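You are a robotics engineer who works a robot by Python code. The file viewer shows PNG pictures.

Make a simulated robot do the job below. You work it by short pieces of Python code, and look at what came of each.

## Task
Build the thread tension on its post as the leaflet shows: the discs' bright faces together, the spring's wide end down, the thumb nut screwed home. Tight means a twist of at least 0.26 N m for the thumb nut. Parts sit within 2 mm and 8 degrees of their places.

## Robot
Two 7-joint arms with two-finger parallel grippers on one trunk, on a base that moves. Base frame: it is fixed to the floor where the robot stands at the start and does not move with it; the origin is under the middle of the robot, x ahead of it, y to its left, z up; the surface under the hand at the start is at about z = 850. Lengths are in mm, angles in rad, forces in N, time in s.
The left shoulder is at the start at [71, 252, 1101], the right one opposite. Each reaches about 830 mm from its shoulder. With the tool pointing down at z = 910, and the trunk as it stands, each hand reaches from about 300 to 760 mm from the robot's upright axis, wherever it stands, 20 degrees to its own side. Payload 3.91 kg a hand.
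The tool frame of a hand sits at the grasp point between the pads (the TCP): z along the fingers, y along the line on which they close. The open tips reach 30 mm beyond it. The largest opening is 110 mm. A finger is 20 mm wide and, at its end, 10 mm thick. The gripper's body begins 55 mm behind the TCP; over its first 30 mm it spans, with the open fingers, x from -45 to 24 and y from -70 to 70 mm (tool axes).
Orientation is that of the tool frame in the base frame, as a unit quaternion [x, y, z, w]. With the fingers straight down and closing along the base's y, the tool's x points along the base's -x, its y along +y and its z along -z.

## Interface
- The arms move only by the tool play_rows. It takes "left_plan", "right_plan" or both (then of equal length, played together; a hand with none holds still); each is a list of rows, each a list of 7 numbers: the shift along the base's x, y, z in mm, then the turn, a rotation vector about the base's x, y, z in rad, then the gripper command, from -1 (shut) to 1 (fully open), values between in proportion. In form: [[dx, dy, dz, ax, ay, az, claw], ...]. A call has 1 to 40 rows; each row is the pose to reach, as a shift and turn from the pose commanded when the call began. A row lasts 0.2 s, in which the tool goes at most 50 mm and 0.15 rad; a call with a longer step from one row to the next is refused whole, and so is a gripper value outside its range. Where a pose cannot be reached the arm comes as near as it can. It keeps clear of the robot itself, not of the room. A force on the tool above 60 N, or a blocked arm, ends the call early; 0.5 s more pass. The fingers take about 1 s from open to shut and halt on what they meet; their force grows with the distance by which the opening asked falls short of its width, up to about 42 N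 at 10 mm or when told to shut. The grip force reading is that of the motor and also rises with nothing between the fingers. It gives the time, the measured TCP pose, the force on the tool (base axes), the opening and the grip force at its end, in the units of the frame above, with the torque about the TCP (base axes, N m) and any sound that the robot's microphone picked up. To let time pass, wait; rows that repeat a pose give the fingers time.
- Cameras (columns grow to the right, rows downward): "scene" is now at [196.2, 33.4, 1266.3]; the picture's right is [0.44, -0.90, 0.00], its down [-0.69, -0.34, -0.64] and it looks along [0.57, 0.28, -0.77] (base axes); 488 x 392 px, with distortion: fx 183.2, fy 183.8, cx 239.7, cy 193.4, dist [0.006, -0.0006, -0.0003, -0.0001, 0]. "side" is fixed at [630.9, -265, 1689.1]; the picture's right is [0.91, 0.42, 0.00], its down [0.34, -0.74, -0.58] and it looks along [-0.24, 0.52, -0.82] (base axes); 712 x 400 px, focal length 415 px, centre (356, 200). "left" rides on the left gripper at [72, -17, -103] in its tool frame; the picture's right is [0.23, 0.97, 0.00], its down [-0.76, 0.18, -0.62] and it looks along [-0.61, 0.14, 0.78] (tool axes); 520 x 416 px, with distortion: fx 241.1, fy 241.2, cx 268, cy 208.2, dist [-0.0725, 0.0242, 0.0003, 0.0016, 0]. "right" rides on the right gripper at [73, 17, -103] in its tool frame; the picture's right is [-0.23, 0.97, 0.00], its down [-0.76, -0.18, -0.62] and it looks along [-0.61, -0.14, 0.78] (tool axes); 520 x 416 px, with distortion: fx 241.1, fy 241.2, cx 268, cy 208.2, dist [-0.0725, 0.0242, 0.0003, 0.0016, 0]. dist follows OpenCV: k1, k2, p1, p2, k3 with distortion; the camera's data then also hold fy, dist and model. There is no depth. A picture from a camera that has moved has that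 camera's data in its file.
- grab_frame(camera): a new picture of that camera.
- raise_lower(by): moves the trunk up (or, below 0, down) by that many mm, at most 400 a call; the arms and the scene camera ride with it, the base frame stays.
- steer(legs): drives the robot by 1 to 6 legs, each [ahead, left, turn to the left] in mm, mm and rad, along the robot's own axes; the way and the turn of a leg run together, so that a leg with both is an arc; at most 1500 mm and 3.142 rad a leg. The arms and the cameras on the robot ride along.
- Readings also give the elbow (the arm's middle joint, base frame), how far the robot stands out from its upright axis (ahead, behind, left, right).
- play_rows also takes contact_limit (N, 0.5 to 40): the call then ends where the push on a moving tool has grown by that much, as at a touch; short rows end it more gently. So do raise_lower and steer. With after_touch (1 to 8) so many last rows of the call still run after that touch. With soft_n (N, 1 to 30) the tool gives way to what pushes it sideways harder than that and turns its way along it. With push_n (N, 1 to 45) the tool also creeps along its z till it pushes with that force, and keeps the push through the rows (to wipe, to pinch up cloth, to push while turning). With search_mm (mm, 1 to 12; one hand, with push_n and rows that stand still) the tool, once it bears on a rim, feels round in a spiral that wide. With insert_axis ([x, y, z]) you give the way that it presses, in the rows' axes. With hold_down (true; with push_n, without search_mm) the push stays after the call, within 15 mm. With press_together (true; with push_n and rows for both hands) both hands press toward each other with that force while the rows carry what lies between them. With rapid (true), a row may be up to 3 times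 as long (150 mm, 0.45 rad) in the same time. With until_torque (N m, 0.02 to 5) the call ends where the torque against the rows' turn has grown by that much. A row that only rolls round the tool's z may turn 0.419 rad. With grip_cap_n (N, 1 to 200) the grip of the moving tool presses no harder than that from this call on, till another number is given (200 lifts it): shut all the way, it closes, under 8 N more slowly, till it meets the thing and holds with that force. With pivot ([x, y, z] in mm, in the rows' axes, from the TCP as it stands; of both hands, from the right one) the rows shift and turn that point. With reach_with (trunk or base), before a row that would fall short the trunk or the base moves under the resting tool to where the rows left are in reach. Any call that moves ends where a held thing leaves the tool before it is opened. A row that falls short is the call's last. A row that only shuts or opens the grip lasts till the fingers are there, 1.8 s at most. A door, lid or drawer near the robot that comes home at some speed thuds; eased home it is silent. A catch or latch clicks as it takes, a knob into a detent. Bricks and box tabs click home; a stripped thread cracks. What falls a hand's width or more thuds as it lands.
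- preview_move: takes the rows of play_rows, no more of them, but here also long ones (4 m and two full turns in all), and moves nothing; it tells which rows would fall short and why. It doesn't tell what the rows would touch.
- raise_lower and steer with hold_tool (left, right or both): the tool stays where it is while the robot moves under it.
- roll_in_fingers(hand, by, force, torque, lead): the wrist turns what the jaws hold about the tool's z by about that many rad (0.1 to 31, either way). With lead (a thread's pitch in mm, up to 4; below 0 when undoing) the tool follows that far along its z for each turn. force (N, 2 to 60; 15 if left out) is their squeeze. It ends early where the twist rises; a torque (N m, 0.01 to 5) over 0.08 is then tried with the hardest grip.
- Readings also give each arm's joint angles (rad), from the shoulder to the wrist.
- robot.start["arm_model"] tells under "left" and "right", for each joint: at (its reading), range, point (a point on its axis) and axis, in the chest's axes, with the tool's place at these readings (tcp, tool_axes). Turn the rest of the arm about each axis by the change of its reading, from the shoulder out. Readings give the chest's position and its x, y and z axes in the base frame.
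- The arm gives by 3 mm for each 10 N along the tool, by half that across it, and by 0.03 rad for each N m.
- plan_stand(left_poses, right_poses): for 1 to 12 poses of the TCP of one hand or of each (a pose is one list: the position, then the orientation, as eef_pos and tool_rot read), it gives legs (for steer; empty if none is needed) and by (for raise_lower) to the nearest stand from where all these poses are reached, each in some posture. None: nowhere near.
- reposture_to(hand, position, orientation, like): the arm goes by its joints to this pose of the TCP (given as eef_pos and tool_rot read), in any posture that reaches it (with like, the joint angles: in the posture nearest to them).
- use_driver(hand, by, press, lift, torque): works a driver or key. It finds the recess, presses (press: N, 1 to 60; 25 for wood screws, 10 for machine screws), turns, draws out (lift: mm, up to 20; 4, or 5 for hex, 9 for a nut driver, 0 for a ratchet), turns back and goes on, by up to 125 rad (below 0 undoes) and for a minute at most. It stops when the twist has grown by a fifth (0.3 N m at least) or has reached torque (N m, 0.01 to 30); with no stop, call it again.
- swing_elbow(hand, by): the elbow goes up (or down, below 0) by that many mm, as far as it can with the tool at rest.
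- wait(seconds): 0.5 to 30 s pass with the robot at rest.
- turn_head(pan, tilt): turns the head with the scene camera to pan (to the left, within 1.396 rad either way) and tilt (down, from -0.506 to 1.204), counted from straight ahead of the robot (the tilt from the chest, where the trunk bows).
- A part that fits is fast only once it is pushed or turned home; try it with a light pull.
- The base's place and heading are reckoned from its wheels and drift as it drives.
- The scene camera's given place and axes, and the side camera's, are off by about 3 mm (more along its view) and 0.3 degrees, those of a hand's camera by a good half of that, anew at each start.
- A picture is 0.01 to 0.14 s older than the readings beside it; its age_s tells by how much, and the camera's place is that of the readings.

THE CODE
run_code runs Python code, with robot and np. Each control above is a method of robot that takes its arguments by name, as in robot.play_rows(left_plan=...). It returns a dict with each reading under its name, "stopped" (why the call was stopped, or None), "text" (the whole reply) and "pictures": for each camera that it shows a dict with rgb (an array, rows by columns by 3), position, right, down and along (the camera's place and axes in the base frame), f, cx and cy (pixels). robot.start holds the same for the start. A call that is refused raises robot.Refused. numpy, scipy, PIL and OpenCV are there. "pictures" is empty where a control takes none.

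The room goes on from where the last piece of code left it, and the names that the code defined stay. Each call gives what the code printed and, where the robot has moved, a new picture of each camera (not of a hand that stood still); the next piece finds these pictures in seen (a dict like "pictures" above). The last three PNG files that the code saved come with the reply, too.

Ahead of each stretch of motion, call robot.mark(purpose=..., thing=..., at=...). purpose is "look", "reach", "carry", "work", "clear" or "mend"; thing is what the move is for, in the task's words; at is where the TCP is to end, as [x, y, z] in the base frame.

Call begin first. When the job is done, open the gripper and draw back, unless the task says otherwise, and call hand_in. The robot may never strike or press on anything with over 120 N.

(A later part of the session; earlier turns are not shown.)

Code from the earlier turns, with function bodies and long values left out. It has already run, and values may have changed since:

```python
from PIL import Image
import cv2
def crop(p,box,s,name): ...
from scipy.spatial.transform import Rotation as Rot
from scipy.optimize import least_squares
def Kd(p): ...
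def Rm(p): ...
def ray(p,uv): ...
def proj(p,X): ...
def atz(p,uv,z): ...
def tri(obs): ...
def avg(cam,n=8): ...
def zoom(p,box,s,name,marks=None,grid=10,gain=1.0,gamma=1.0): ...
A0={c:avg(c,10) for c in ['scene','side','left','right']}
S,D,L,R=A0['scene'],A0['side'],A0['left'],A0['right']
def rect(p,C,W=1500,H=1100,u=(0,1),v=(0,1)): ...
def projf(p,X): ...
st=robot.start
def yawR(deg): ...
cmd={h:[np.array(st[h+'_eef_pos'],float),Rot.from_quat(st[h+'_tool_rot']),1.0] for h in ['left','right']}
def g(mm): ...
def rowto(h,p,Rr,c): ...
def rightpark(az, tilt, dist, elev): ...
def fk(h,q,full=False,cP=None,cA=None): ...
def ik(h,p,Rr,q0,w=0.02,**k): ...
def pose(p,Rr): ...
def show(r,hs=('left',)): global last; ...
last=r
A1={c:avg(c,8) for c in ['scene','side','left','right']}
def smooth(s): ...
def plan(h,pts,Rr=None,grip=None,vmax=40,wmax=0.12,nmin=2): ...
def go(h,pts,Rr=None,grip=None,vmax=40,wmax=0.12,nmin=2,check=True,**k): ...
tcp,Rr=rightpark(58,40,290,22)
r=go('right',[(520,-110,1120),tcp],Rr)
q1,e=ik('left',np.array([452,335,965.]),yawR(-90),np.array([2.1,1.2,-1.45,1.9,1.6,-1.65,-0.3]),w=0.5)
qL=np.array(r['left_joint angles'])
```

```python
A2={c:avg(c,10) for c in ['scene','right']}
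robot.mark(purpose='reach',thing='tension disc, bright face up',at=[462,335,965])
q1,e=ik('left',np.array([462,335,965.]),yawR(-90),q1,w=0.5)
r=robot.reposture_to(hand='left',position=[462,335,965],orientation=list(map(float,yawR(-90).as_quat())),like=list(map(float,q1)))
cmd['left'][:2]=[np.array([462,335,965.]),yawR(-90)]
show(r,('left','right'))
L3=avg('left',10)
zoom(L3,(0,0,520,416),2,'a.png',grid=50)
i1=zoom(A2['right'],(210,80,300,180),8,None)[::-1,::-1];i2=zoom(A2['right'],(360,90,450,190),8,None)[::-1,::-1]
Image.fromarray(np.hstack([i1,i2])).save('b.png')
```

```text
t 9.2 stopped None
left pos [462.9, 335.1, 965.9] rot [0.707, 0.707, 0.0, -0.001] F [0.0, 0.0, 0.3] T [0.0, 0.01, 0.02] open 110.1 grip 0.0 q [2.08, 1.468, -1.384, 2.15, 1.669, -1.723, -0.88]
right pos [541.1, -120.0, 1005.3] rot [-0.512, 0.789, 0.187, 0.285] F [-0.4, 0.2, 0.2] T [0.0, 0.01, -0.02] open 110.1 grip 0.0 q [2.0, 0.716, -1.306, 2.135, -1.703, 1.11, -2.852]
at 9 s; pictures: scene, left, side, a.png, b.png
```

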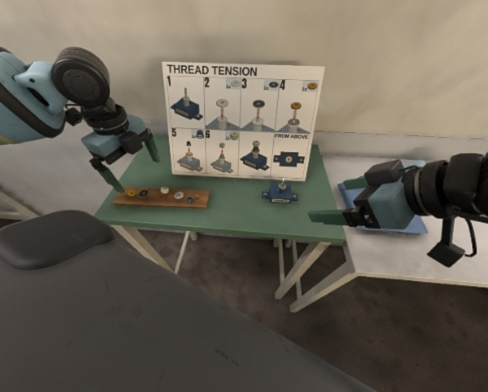

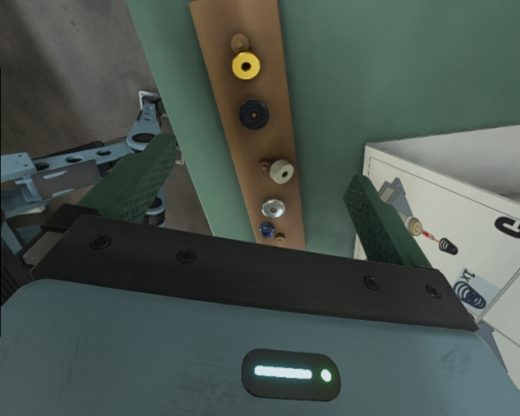

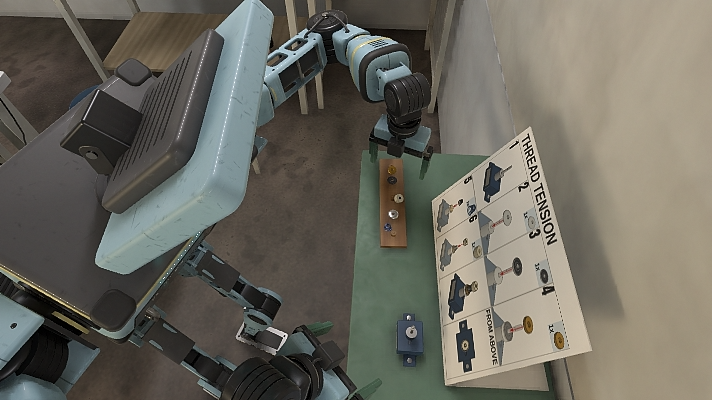

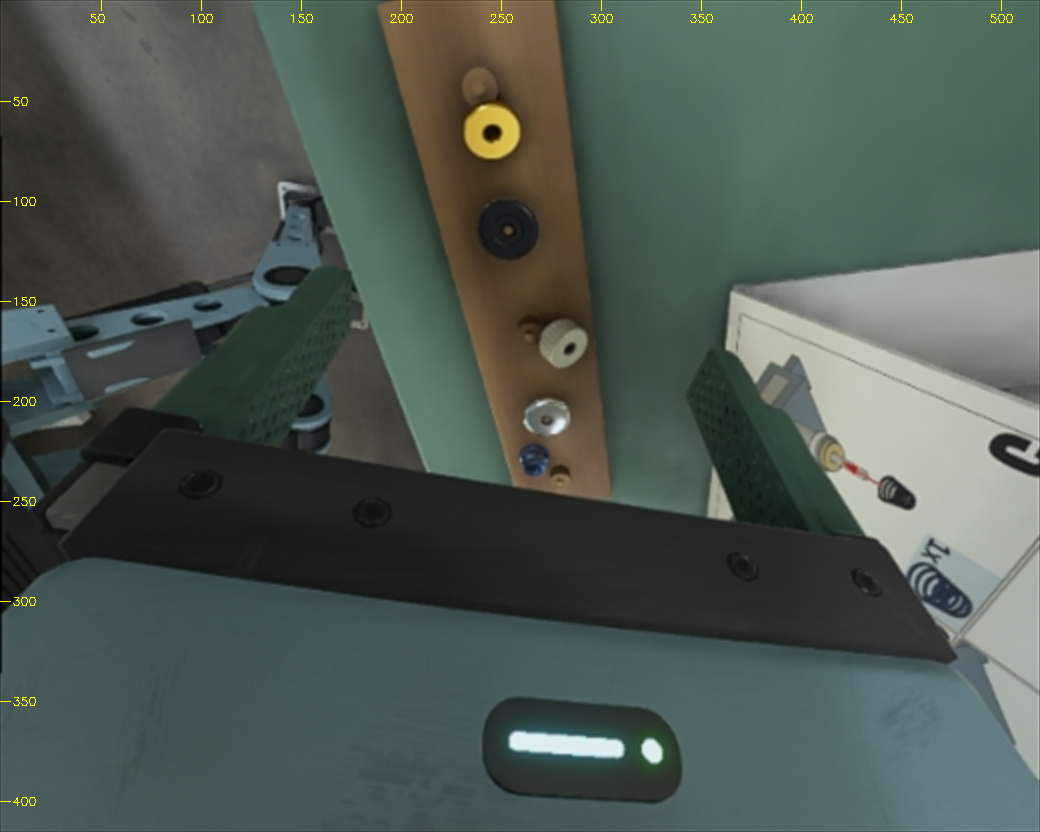

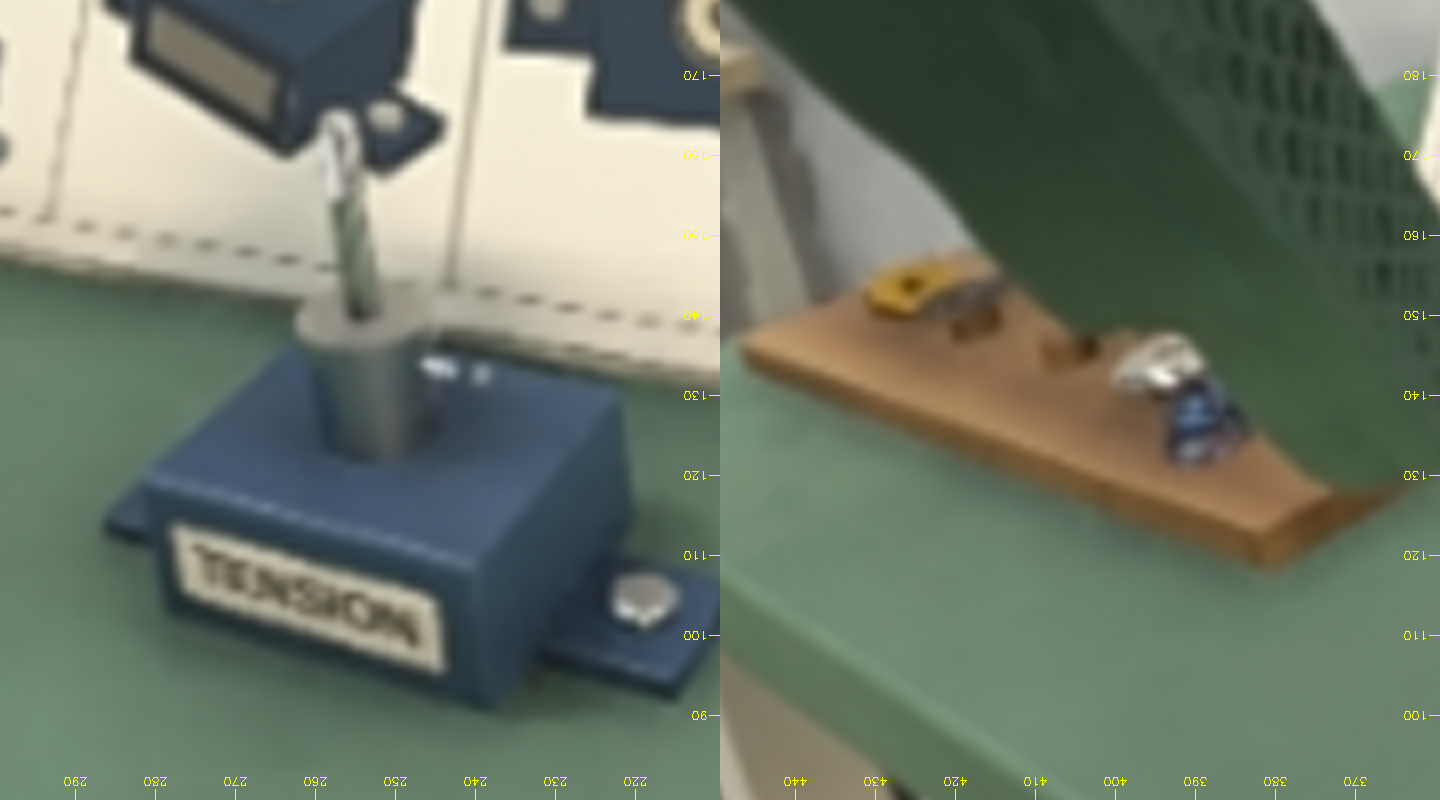

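```python
zoom(L3,(215,22,285,137),9,'a.png',gamma=0.7)
zoom(L3,(245,148,315,252),10,'b.png',gamma=0.7)
zoom(A2['scene'],(110,175,215,215),13,'c.png',gamma=0.7)
```

```text
at 9 s; pictures: a.png, b.png, c.png
```

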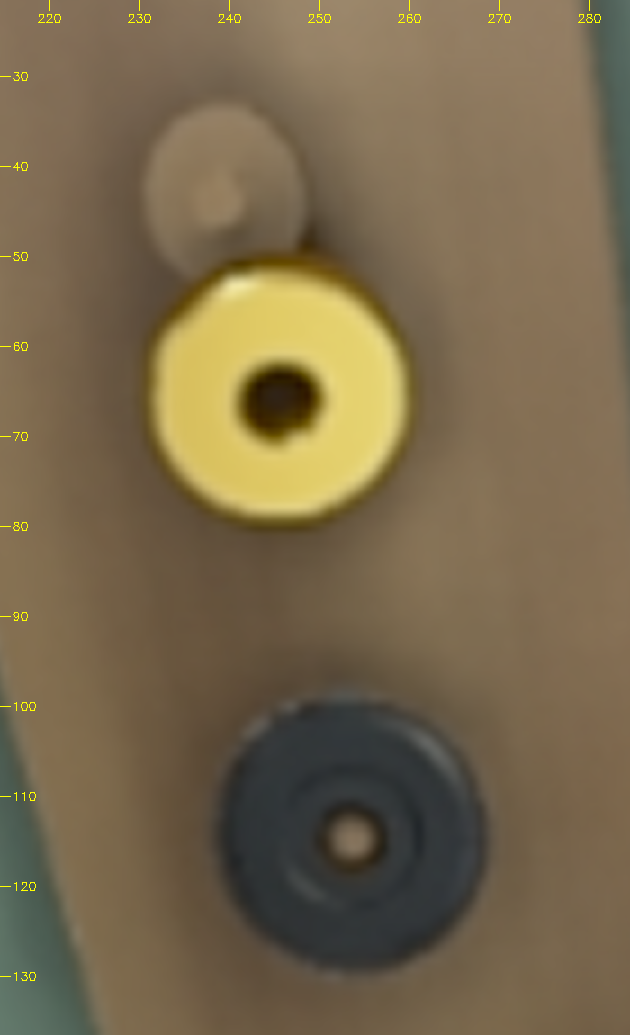

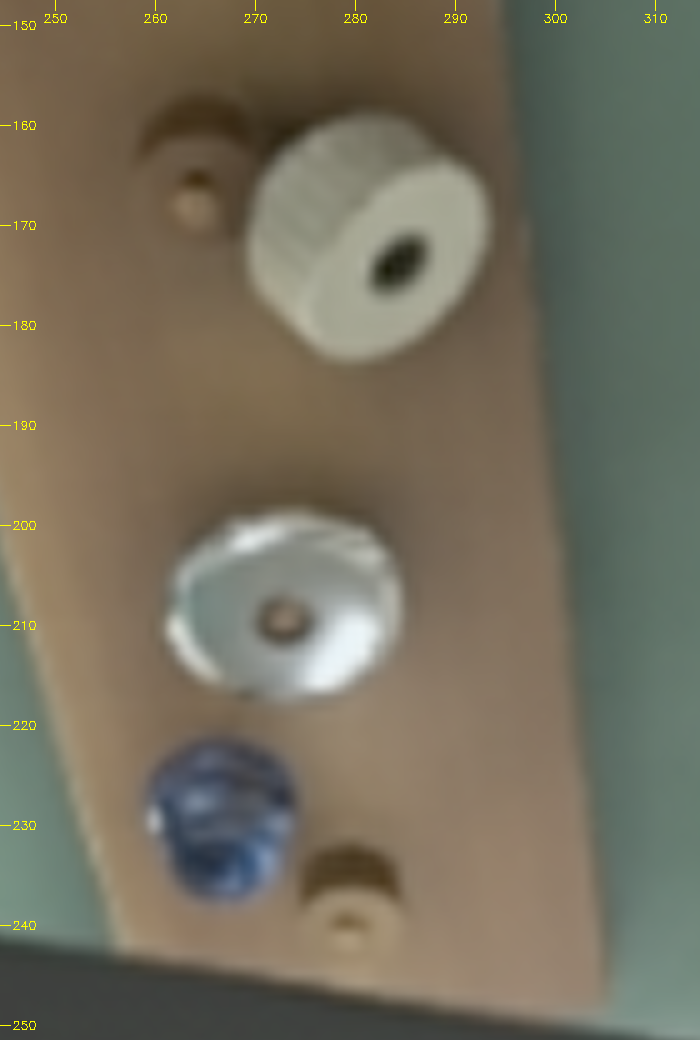

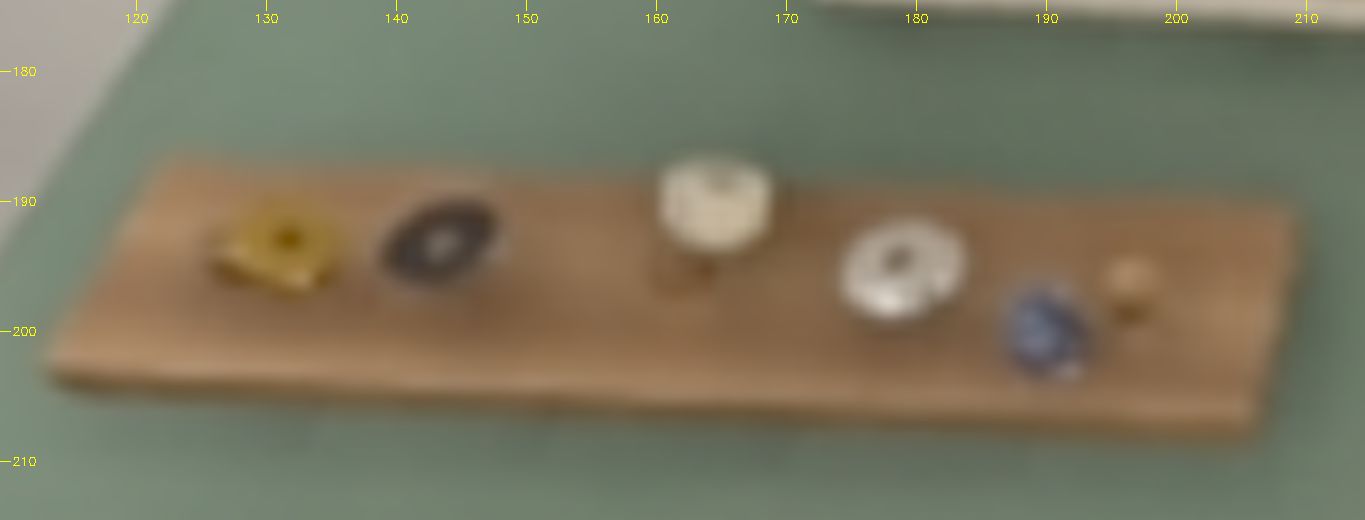

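```python
def camrel(p,r,h):
    Rr=Rot.from_quat(r[h+'_tool_rot']); return Rr.inv().apply(p['position']-np.array(r[h+'_eef_pos'])),Rr.inv().apply(Rm(p))
print(camrel(L3,last,'left'));print(camrel(A0['left'],st,'left'))
r3=last
L1=A1['left']
print('bright',tri([(L1,(186.2,124.9)),(L3,(272.8,209.4))]))
print('dark',tri([(L1,(243.4,114)),(L3,(253.5,114.6))]),tri([(L,(194.6,146)),(L1,(243.4,114)),(L3,(253.5,114.6))]))
print('gold',tri([(L1,(264.6,110.2)),(L3,(245.7,66))]),tri([(L,(213.8,142.5)),(L1,(264.6,110.2)),(L3,(245.7,66))]))
print('nut top',tri([(L1,(213,131)),(L3,(284.3,173.7))]))
print('bright w right',tri([(L3,(272.8,209.4)),(A2['right'],(394.5,145))]))
print('gold w right',tri([(L3,(245.7,66)),(A2['right'],(425.4,153.8))]))
for z in (870,873,876): print(z,atz(L3,(272.8,209.4),z))
```

```text
(array([  71.846,  -17.746, -103.373]), array([[ 0.229,  0.974, -0.   ],
       [-0.761,  0.179, -0.624],
       [-0.608,  0.143,  0.781]]))
(array([  73.5,  -16.2, -103.1]), array([[ 0.228,  0.974, -0.002],
       [-0.761,  0.177, -0.624],
       [-0.607,  0.143,  0.782]]))
bright (array([487.296, 249.979, 867.665]), [array([0., 0.]), array([0., 0.])])
dark (array([448.019, 343.074, 867.313]), [array([ 0.3, -0.2]), array([0.4, 0.6])]) (array([448.043, 343.68 , 868.438]), [array([-0.4, -0.3]), array([0.6, 0.1]), array([0.5, 0.3])])
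gold (array([435.136, 376.382, 864.245]), [array([ 0.5, -0.1]), array([0.4, 1.1])]) (array([435.222, 376.79 , 865.34 ]), [array([-0.3, -0.3]), array([0.7, 0.2]), array([0.5, 0.7])])
nut top (array([487.069, 296.591, 870.283]), [array([ 0.1, -0.1]), array([0.2, 0.2])])
bright w right (array([486.493, 250.459, 868.171]), [array([-0.6, -0.2]), array([-0.3,  0.2])])
gold w right (array([434.963, 377.223, 865.307]), [array([0.2, 0. ]), array([ 0.1, -0. ])])
870 [486.774 251.821 870.   ]
873 [486.15  254.152 873.   ]
876 [485.526 256.484 876.   ]
at 9 s; pictures: none, as the robot has not moved
```

```python
robot.mark(purpose='reach',thing='tension disc, bright face up',at=[487,250,915])
r=go('left',[(484,258,955),(487,250,915)],grip=g(40))
r4=r;L4=avg('left',10);R4=avg('right',6)
print(camrel(L4,r,'left'))
zoom(L4,(190,70,330,230),7,'a.png',gamma=0.7)
```

```text
t 10.7 stopped None
left pos [487.5, 250.0, 914.4] rot [0.707, 0.708, 0.0, -0.001] F [0.3, 0.2, -0.1] T [0.01, 0.02, 0.0] open 40.0 grip 0.0 q [1.967, 1.234, -1.419, 2.182, 1.56, -1.625, -0.621]
   cmd [487. 250. 915.] rot err deg [0.081 0.081 0.081]
(array([  72.972,  -17.444, -104.272]), array([[ 0.228,  0.974,  0.002],
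       [-0.76 ,  0.179, -0.625],
       [-0.609,  0.141,  0.781]]))
at 11 s; pictures: scene, left, side, a.png
```

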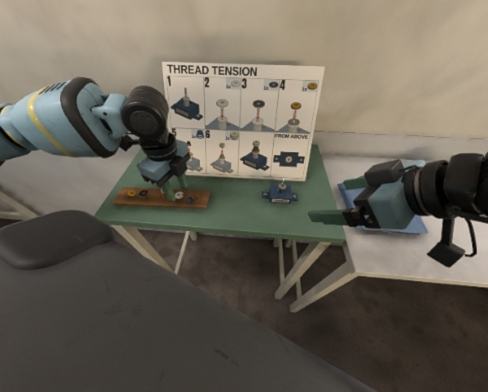

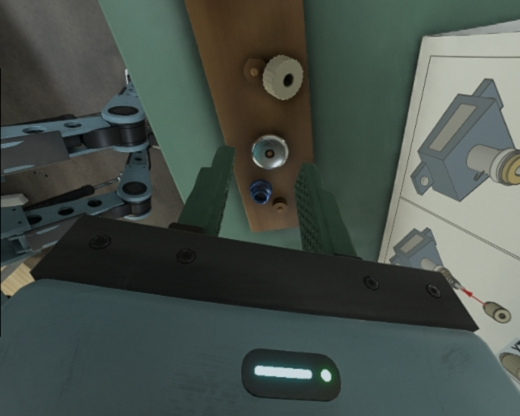

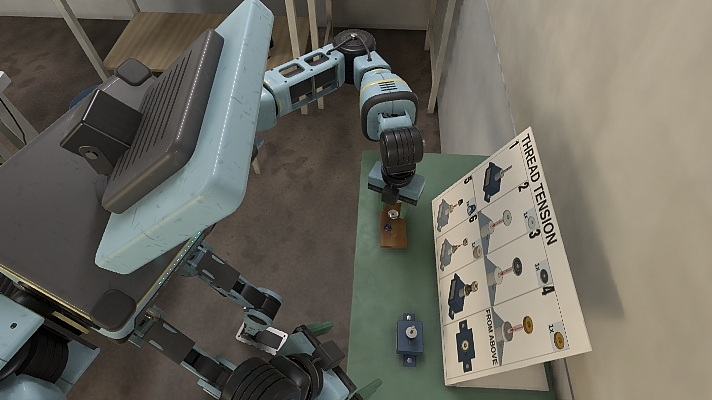

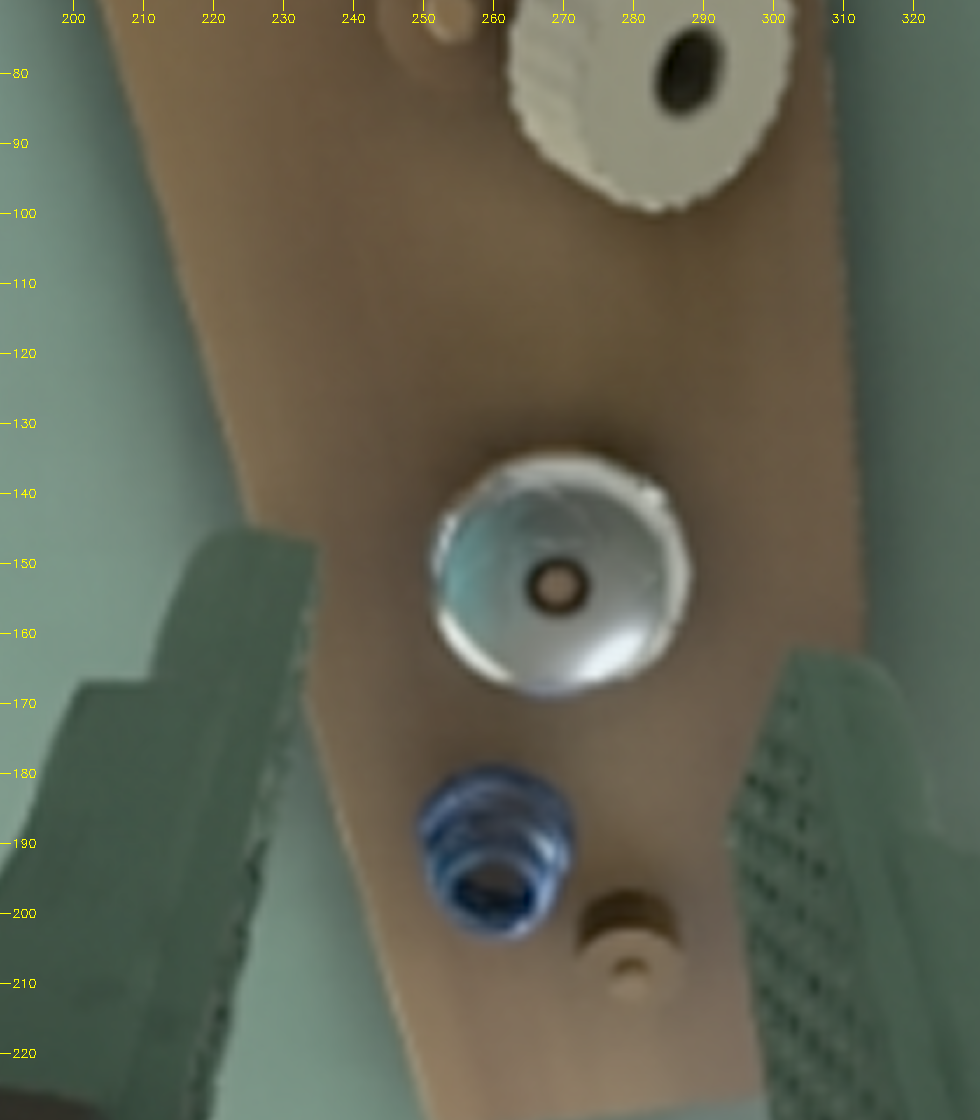

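```python
from scipy.ndimage import map_coordinates
def samp(p,uv,ch=None):
    a=p['rgb'].astype(float); uv=np.asarray(uv)
    return np.stack([map_coordinates(a[...,c],[uv[...,1],uv[...,0]],order=3,mode='nearest') for c in range(3)],-1)
def edge_pts(p,c,r0,r1,angs=None,w=None):
    angs=np.linspace(0,2*np.pi,48,endpoint=False) if angs is None else np.radians(angs)
    rr=np.arange(r0,r1,0.05); d=np.stack([np.cos(angs),np.sin(angs)],1)
    v=samp(p,np.array(c)+d[:,None]*rr[None,:,None]); gr=np.gradient(v,axis=1)
    s=np.linalg.norm(gr,axis=2) if w is None else gr@np.array(w,float)
    return np.array(c)+d*rr[s.argmax(1)][:,None]
def ecen(p,c,r0,r1,w=None):
    for i in range(3):
        e=cv2.fitEllipse(edge_pts(p,c,r0,r1,w=w).astype(np.float32)); c=e[0]
    return np.array(c),np.array(e[1])
up=(1,1,1);dn=(-1,-1,-1)
b1=ecen(L1,(186.2,124.9),1,4,up);b3=ecen(L3,(272.8,209.4),1.5,5,up);b4=ecen(L4,(269.2,153.3),3,7,up);b4p=ecen(L4,(269.2,153.3),1,4,dn)
n1=ecen(L1,(213,131),.3,3,up);n3=ecen(L3,(284.3,173.7),1,5,up);n4=ecen(L4,(288,80),2,9,up)
d1=ecen(L1,(243.4,114),.5,4,dn);d3=ecen(L3,(253.5,114.6),1,4,dn)
g1=ecen(L1,(264.6,110.2),.5,4,up);g3=ecen(L3,(245.7,66),2,8,up)
for x in(b1,b3,b4,b4p,n1,n3,n4,d1,d3,g1,g3):print(x)
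print(tri([(L1,b1[0]),(L3,b3[0]),(L4,b4[0])]),tri([(L3,b3[0]),(L4,b4[0])]))
print(tri([(L1,n1[0]),(L3,n3[0]),(L4,n4[0])]),tri([(L3,n3[0]),(L4,n4[0])]))
print('pins',tri([(L3,(264,168.2)),(L4,(253.8,72.3))]),tri([(L3,(279.2,241.6)),(L4,(279.8,210))]))
print('board corner',tri([(L3,(305.2,248.3)),(L4,(298.5,226.3))]))
OFF=np.array([72.4,-17.1,-103.3]); CR=np.array([[0.2283,0.9736,0],[-0.7606,0.1783,-0.6243],[-0.6078,0.1425,0.7812]])
def toolpose(p):
    Rt=Rot.from_matrix(Rm(p).T@CR); return p['position']-Rt.apply(OFF),Rt
def tool2w(p,X):
    t,Rt=toolpose(p); return t+Rt.apply(X)
def w2tool(p,X):
    t,Rt=toolpose(p); return Rt.inv().apply(np.array(X)-t)
for p in(L3,L4): t,Rt=toolpose(p);print(t,np.degrees((Rt*yawR(-90).inv()).as_rotvec()))
F=[[x,y,z] for y in(-20,20) for x,z in [(x,30) for x in range(-10,11,2)]+[(x,z) for x in(-10,10) for z in range(0,30,2)]]
zoom(L4,(200,125,340,225),10,'a.png',gamma=0.7,marks=projf(L4,tool2w(L4,F)))
Image.fromarray(zoom(R4,(350,110,430,190),12,None,gamma=.7,marks=projf(R4,tool2w(L4,F)))[::-1,::-1]).save('b.png')
```

```text
(array([186.1 , 125.12]), array([3.679, 4.141]))
(array([273.076, 209.667]), array([5.023, 6.056]))
(array([269.224, 153.417]), array([8.642, 9.42 ]))
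(array([269.164, 153.213]), array([4.689, 5.235]))
(array([213.233, 131.257]), array([1.786, 4.016]))
(array([284.46 , 173.906]), array([4.233, 7.03 ]))
(array([288.033,  79.633]), array([ 9.243, 13.706]))
(array([243.211, 114.065]), array([3.805, 3.839]))
(array([253.628, 114.591]), array([4.181, 4.365]))
(array([264.663, 110.298]), array([2.701, 4.411]))
(array([245.573,  66.123]), array([8.749, 9.809]))
(array([487.367, 250.772, 868.153]), [array([0.5, 0. ]), array([ 0. , -0.5]), array([-0.2,  2. ])]) (array([486.25 , 255.316, 874.807]), [array([ 0.1, -0. ]), array([-0.2,  0. ])])
(array([486.16 , 298.806, 874.047]), [array([0.8, 0.2]), array([-0.1, -0.2]), array([-0.8,  2.8])]) (array([485.583, 300.88 , 878.052]), [array([ 0.2, -0. ]), array([-0.3, -0. ])])
pins (array([466.904, 299.184, 872.111]), [array([ 0.3, -0. ]), array([-0.6,  0. ])]) (array([504.405, 212.606, 876.604]), [array([0.4, 0. ]), array([-0.6,  0. ])])
board corner (array([527.774, 209.876, 882.683]), [array([-6.5,  2. ]), array([ 9.8, -3. ])])
[462.298 334.576 965.96 ] [0.093 0.077 0.03 ]
[486.96  250.452 915.424] [0.021 0.167 0.048]
at 11 s; pictures: a.png, b.png
```

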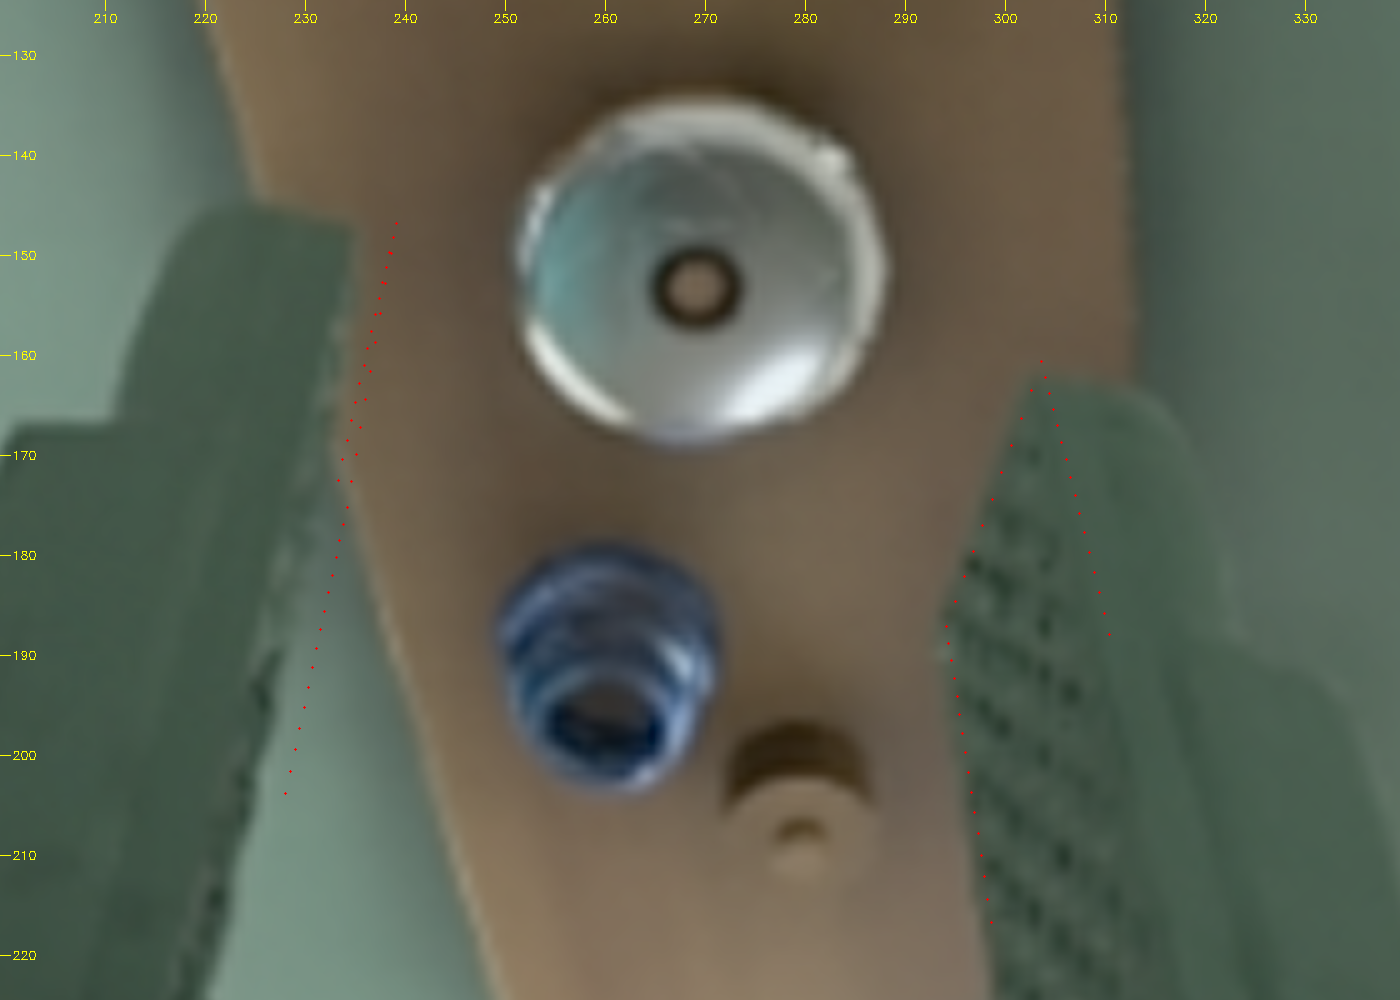

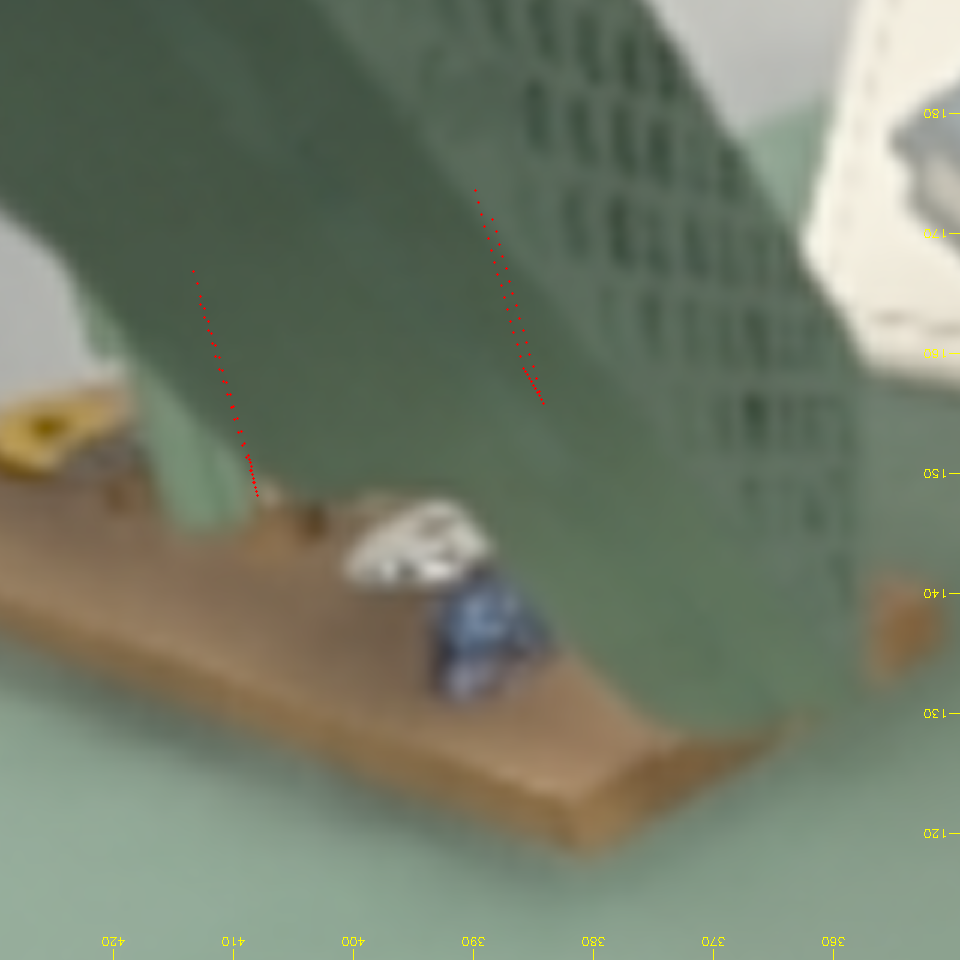

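```python
def tiles(lst,s=10,half=15,cols=4,name='a.png',gamma=.7):
    ims=[]
    for p,(u,v) in lst:
        x0,y0=int(round(u))-half,int(round(v))-half
        ims.append(zoom(p,(x0,y0,x0+2*half,y0+2*half),s,None,marks=[(u,v)],grid=5,gamma=gamma))
    while len(ims)%cols: ims.append(ims[0]*0)
    Image.fromarray(np.vstack([np.hstack(ims[i:i+cols]) for i in range(0,len(ims),cols)])).save(name)
R1=A1['right'];R2=A2['right'];S2=A2['scene']
tiles([(L3,(175.3,135.3)),(L3,(355.5,174.5)),(L3,(343.5,198)),(L4,(301,226)),
       (L1,(46,172.5)),(L1,(34,182)),(L1,(81,158)),(L4,(250,232)),
       (R1,(291.5,154)),(R1,(293,161)),(R1,(308,132)),(R1,(271,156)),
       (R1,(451,22.5)),(R1,(492,12)),(R1,(386,40)),(R1,(398,76))],name='a.png')
tiles([(R2,(254.5,140.3)),(R2,(257.2,164.6)),(R2,(219,105.5)),(R2,(381.5,123)),
       (S2,(281.5,186)),(S2,(283,179)),(S2,(265,195)),(S2,(293,197)),
       (L4,(288,79.6)),(L4,(253.8,72.3)),(R1,(272,187)),(R1,(495,62)),(L1,(230,165.5)),(L3,(366,142)),(L4,(424,37)),(R2,(170,125.5))],name='b.png')
```

```text
at 11 s; pictures: a.png, b.png
```

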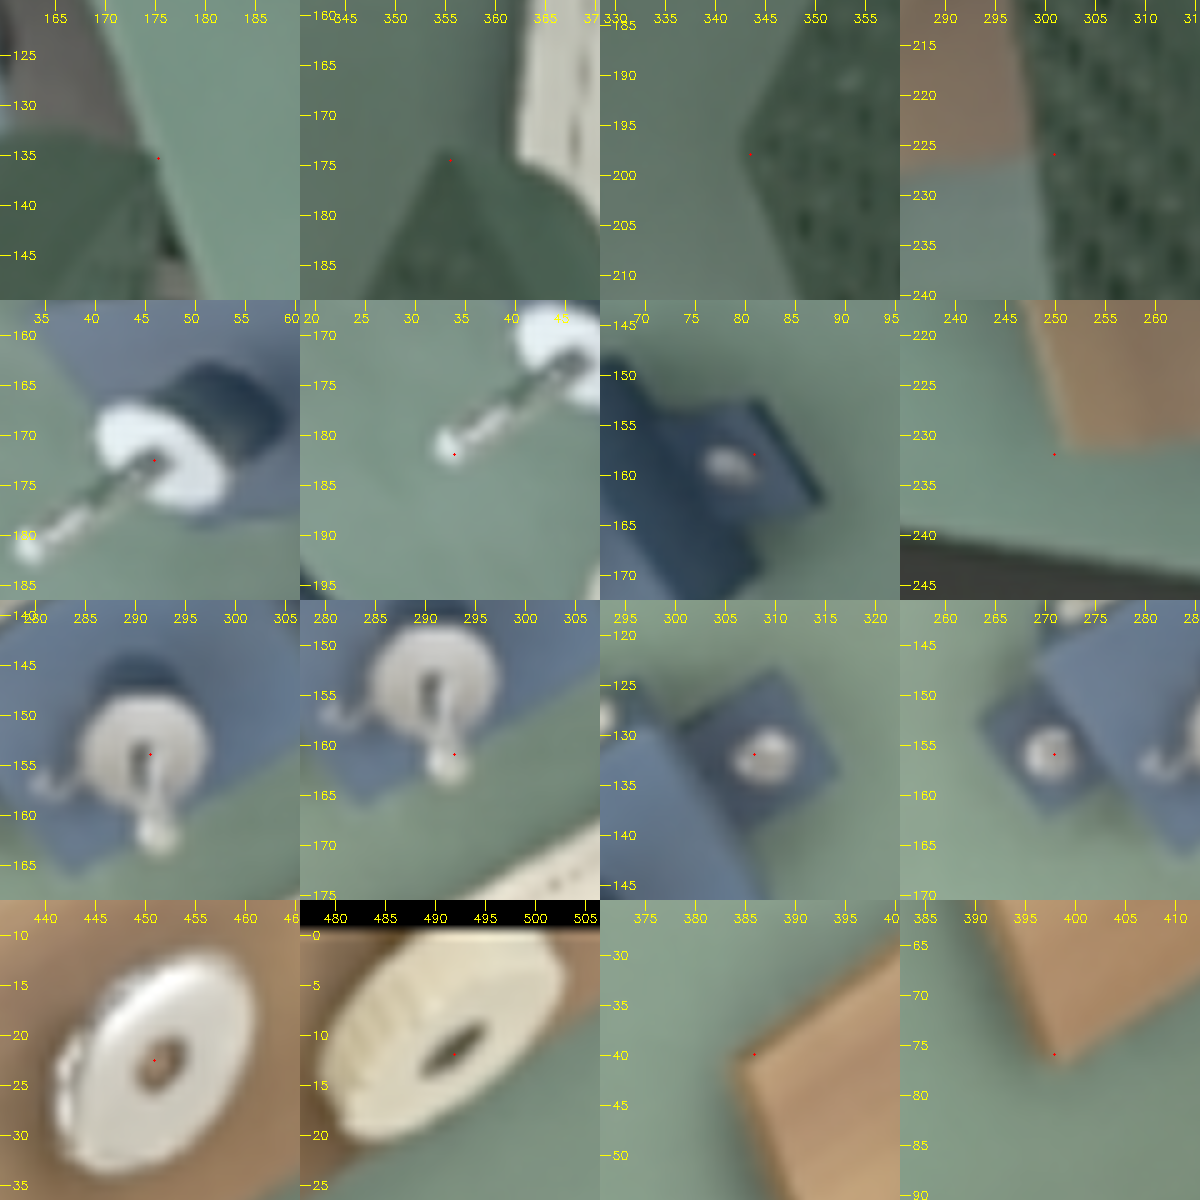

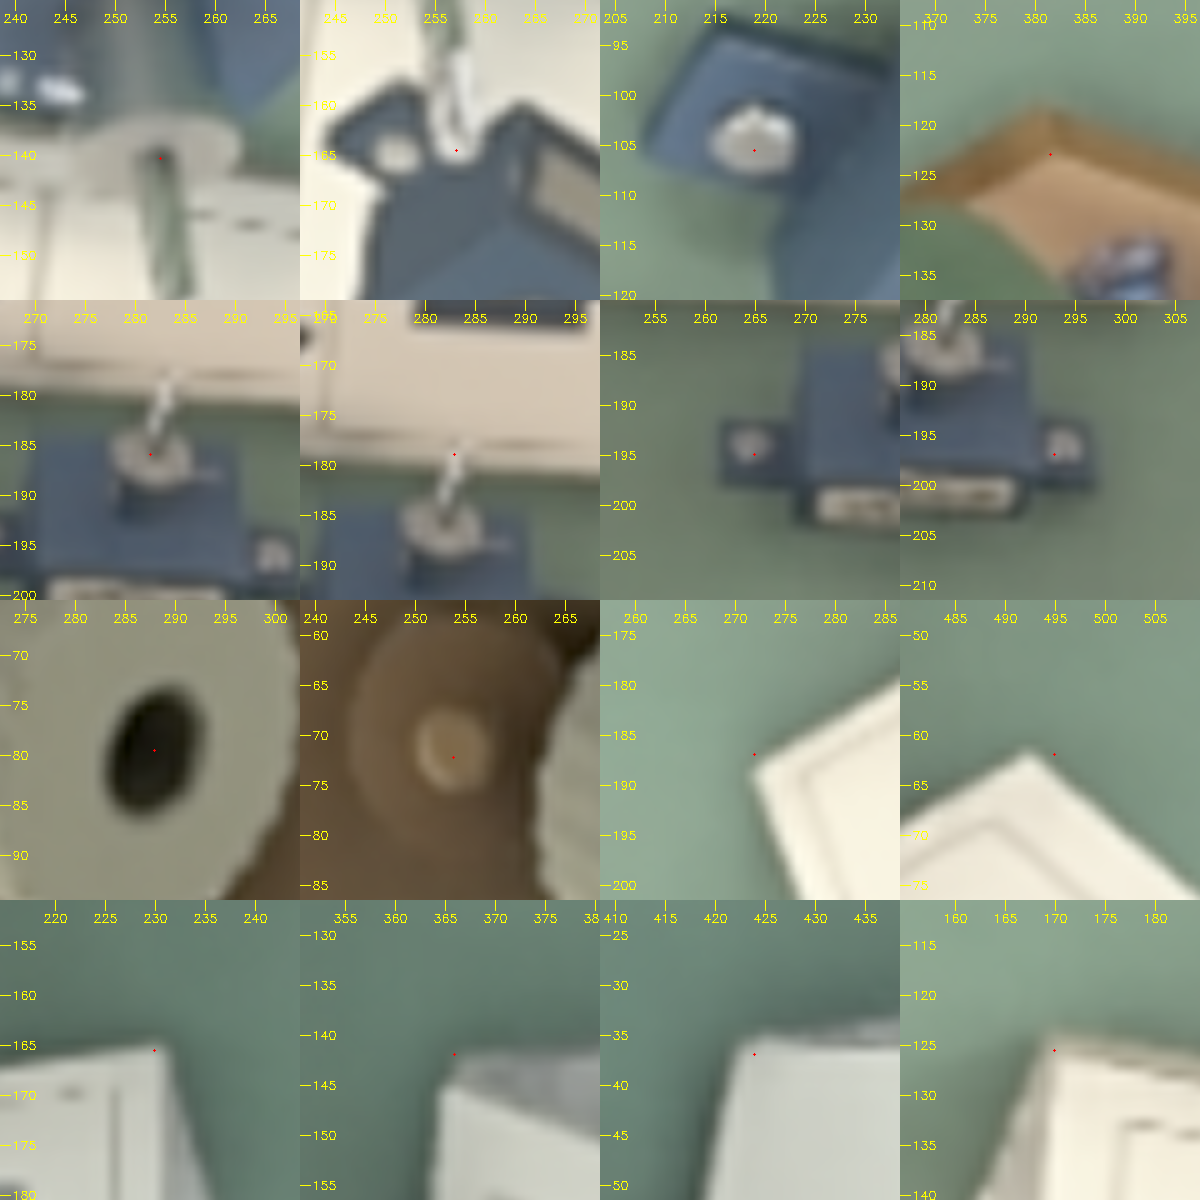

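```python
V={'S0':(S,'S',0),'D':(D,'D',0),'L0':(L,'L',0),'R0':(R,'R',0),'L1':(L1,'L',1),'R1':(R1,'R',1),'S2':(S2,'S',1),'R2':(R2,'R',1),'L3':(L3,'L',1),'L4':(L4,'L',1)}
O={'bright':{'S0':(215.1,185),'D':(392.6,213.5),'R0':(391.7,91.3),'L1':b1[0],'L3':b3[0],'L4':b4[0],'R1':(451.5,22.9),'S2':(178.8,194.5)},
'dark':{'S0':(181.1,183.6),'D':(391.6,179.6),'L0':(194.6,146),'R0':(457.4,49.6),'L1':d1[0],'L3':d3[0],'S2':(143.5,193.3)},
'gold':{'S0':(169.5,183.3),'D':(391.6,169.1),'L0':(213.8,142.5),'R0':(483.6,33.3),'L1':g1[0],'L3':g3[0],'R2':(425.8,153.8),'S2':(131.7,192.8)},
'nut':{'D':(399.4,197.4),'R0':(423.2,84.8),'L1':n1[0],'L3':n3[0],'L4':n4[0],'R1':(491.8,11.6)},
'pinN':{'L3':(264,168),'L4':(253.6,71.6),'R0':(422.3,71.3)},
'pinS':{'L3':(279.2,241.6),'L4':(279.7,210),'R0':(362.5,108.7)},
'pbase':{'S0':(315.5,176.2),'D':(411,331.7),'L0':(19.8,196.3),'R0':(259.2,195.3),'L1':(46.6,172.2),'R1':(290.8,153.7),'R2':(254.2,139.8),'S2':(281.6,186.1)},
'ptop':{'D':(412.8,326.3),'L0':(6,206),'R0':(258.6,205.3),'L1':(33.3,181.3),'R1':(292.2,162),'R2':(257.2,164.6)},
'scrL':{'S0':(296.4,184.9),'D':(408.3,317),'L0':(51.5,183),'R0':(276.6,174.8),'L1':(78.5,159.2),'R1':(309,132.3),'S2':(264.6,194)},
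'scrR':{'S0':(325.8,186.7),'D':(409,359.8),'R0':(243.4,193.7),'R1':(270.6,156),'R2':(219,105.5),'S2':(293.8,195.9)},
'c1':{'D':(380,245.5),'R0':(338,104),'L1':(139,115),'R1':(385,41.3),'R2':(381.5,122.8),'L4':(250.8,231.9),'L0':(102,146)},
'leafL':{'L1':(230.3,165.3),'R1':(492.4,61.6),'L4':(422.3,35.5),'L3':(364.6,145.3),'R0':(433.3,119)},
'leafR':{'R1':(271.6,189),'R2':(169.8,125.5)}}
FT=[((10,-55,30),(175.3,135.3)),((10,55,30),(354.7,173.5)),((-10,55,30),(342.6,197)),((10,-20,30),(235,147.3)),((10,20,30),(302.3,162)),((-10,20,30),(293.2,188))]
def corr(p,m,e=np.zeros(6),b=None):
    q=dict(p);M=Rm(p); U,_,Vt=np.linalg.svd(M);M=U@Vt
    pos=p['position']+M.T@m[:3]+e[:3]; M=(cv2.Rodrigues(e[3:].copy())[0]@M.T@cv2.Rodrigues(m[3:].copy())[0]).T
    if b is not None:
        Rb=cv2.Rodrigues(np.array([0,0,b[2]]))[0]; pos=Rb@pos+[b[0],b[1],0]; M=M@Rb.T
    q['position']=pos;q['right'],q['down'],q['along']=M;return q
TC=dict(L4);TC['position']=OFF;TC['right'],TC['down'],TC['along']=CR
def ba(verbose=True):
    global MNT,VC,PT,TCc,FG
    vs=list(V);ps=list(O);cams='SDLR'
    X0=np.array([tri([(V[v][0],np.array(uv)) for v,uv in O[k].items()])[0] for k in ps])
    def un(x): return x[:24].reshape(4,6),x[24:27],x[27:30],x[30:30+6*len(vs)].reshape(-1,6),x[30+6*len(vs):].reshape(-1,3)
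    def views(x):
        m,b,fg,e,X=un(x); return {v:corr(V[v][0],m[cams.index(V[v][1])],e[i],b if V[v][2]==0 else None) for i,v in enumerate(vs)}
    idx={v:([i for i,k in enumerate(ps) if v in O[k]],np.array([O[k][v] for k in ps if v in O[k]])) for v in vs}
    def f(x):
        m,b,fg,e,X=un(x);vc=views(x);res=[]
        for v in vs: res.append(((projf(vc[v],X[idx[v][0]])-idx[v][1])/.35).ravel())
        Fp=np.array([[np.sign(a[0])*(10+fg[0]),a[1]+np.sign(a[1])*fg[1],a[2]+fg[2]] for a,_ in FT])
        res.append(((projf(corr(TC,m[2]),Fp)-np.array([u for _,u in FT]))/.6).ravel())
        res+=[(m[:2]/[2.5,2.5,4,.004,.004,.004]).ravel(),(m[2:]/[1.3,1.3,2,.0025,.0025,.0025]).ravel(),b/[3,3,.008],fg/[.7,.7,.7],(e/[.5,.5,.5,.0012,.0012,.0012]).ravel()]
        return np.concatenate(res)
    s=least_squares(f,np.r_[np.zeros(30+6*len(vs)),X0.ravel()],x_scale='jac',loss='soft_l1',f_scale=2)
    m,b,FG,e,X=un(s.x);sd=un(np.sqrt(np.diag(np.linalg.inv(s.jac.T@s.jac))))
    MNT=dict(zip(cams,m));VC=views(s.x);PT=dict(zip(ps,X));TCc=corr(TC,m[2])
    if verbose:
        print('cost',s.cost,len(s.fun)-len(s.x));print(m,b,FG)
        for i,v in enumerate(vs):print(v,e[i][:3],np.degrees(e[i][3:]),np.abs(projf(VC[v],X[idx[v][0]])-idx[v][1]).max().round(2))
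        for i,k in enumerate(ps):print(k,X[i],sd[4][i])
ba()
```

```text
cost 37.028344969067845 125
[[ 0.488 -0.069  0.31   0.    -0.    -0.004]
 [-0.483  1.749  0.284 -0.004  0.001  0.004]
 [ 1.297 -0.559  1.493 -0.001  0.001 -0.002]
 [ 2.155  0.873  2.058 -0.002 -0.001 -0.001]] [ 0.194 -0.969 -0.001] [-0.464  0.484 -0.236]
S0 [ 0.049  0.116 -0.074] [ 0.01 -0.    0.02] 0.38
D [ 0.004 -0.055 -0.042] [-0.019 -0.004 -0.018] 0.25
L0 [ 0.103 -0.26   0.128] [-0.03  -0.015 -0.041] 0.35
R0 [-0.151  0.167  0.059] [0.018 0.017 0.055] 0.9
L1 [0.276 0.36  0.304] [ 0.024 -0.062  0.04 ] 0.48
R1 [ 0.237 -0.218 -0.207] [-0.038 -0.011 -0.025] 0.69
S2 [-0.036 -0.131  0.072] [-0.02  -0.005 -0.004] 0.27
R2 [-0.224  0.121  0.191] [ 0.027  0.    -0.02 ] 0.47
L3 [-0.21   0.363 -0.167] [0.04  0.021 0.03 ] 0.23
L4 [-0.044 -0.477 -0.262] [-0.01  -0.005  0.003] 1.05
bright [488.187 253.064 870.101] [0.406 0.515 0.85 ]
dark [448.811 344.921 869.971] [0.445 0.495 0.981]
gold [435.929 377.747 867.888] [0.454 0.5   1.003]
nut [487.203 299.847 874.527] [0.406 0.48  0.894]
pinN [468.276 298.455 868.745] [0.409 0.501 1.026]
pinS [507.594 206.995 868.853] [0.489 0.688 0.992]
pbase [623.24    0.447 894.603] [0.667 0.786 0.897]
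ptop [623.229   0.258 926.821] [0.668 0.793 0.883]
scrL [607.912  39.769 855.585] [0.703 0.766 1.058]
scrR [637.951 -39.148 857.255] [0.798 0.89  1.031]
c1 [492.281 168.32  858.331] [0.474 0.593 0.844]
leafL [556.465 337.238 854.887] [0.552 0.519 0.971]
leafR [713.195 -53.459 853.981] [1.371 1.084 1.283]
at 11 s; pictures: none, as the robot has not moved
```

```python
def grip(h,v,**k):
    r=robot.play_rows(**{h+'_plan':[[0,0,0,0,0,0,v]]},**k);cmd[h][2]=v;show(r,(h,));return r
robot.mark(purpose='reach',thing='tension disc, bright face up',at=[488.2,253.1,894])
r=go('left',[(488.2,253.1,905),(488.2,253.1,894)],vmax=12)
L5=avg('left',6);print(toolpose(L5)[0])
b5=ecen(L5,projf(corr(L5,MNT['L']),PT['bright'])[0],3.5,8,up);print(b5,projf(corr(L5,MNT['L']),PT['bright']))
for z in(23,24,25):print(atz(TCc,b5[0],z))
zoom(L5,(200,125,340,225),9,'a.png',gamma=0.7)
if abs(atz(TCc,b5[0],24)[1])<0.7 and abs(atz(TCc,b5[0],24)[0])<2:
    r=grip('left',-1,grip_cap_n=20)
    L6=avg('left',8);zoom(L6,(200,125,340,225),9,'b.png',gamma=0.7)
```

```text
t 11.8 stopped None
left pos [489.8, 252.7, 893.2] rot [0.707, 0.708, 0.0, -0.001] F [0.0, 0.0, -0.7] T [0.0, -0.02, -0.03] open 40.0 grip 0.0 q [1.979, 1.241, -1.497, 2.175, 1.524, -1.566, -0.637]
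   cmd [488.2 253.1 894. ] rot err deg [0.081 0.081 0.081]
[487.306 252.782 894.692]
(array([265.71 , 173.545]), array([ 9.001, 10.624])) [[267.57  172.711]]
[ 0.329 -0.172 23.   ]
[-0.247 -0.048 24.   ]
[-0.823  0.077 25.   ]
t 13.1 stopped None
left pos [489.7, 252.8, 893.3] rot [0.707, 0.708, 0.0, -0.001] F [-0.4, 0.0, 0.1] T [0.01, -0.02, 0.0] open 23.8 grip 20.5 q [1.977, 1.241, -1.496, 2.175, 1.525, -1.567, -0.637]
at 13 s; pictures: scene, left, side, a.png, b.png
```

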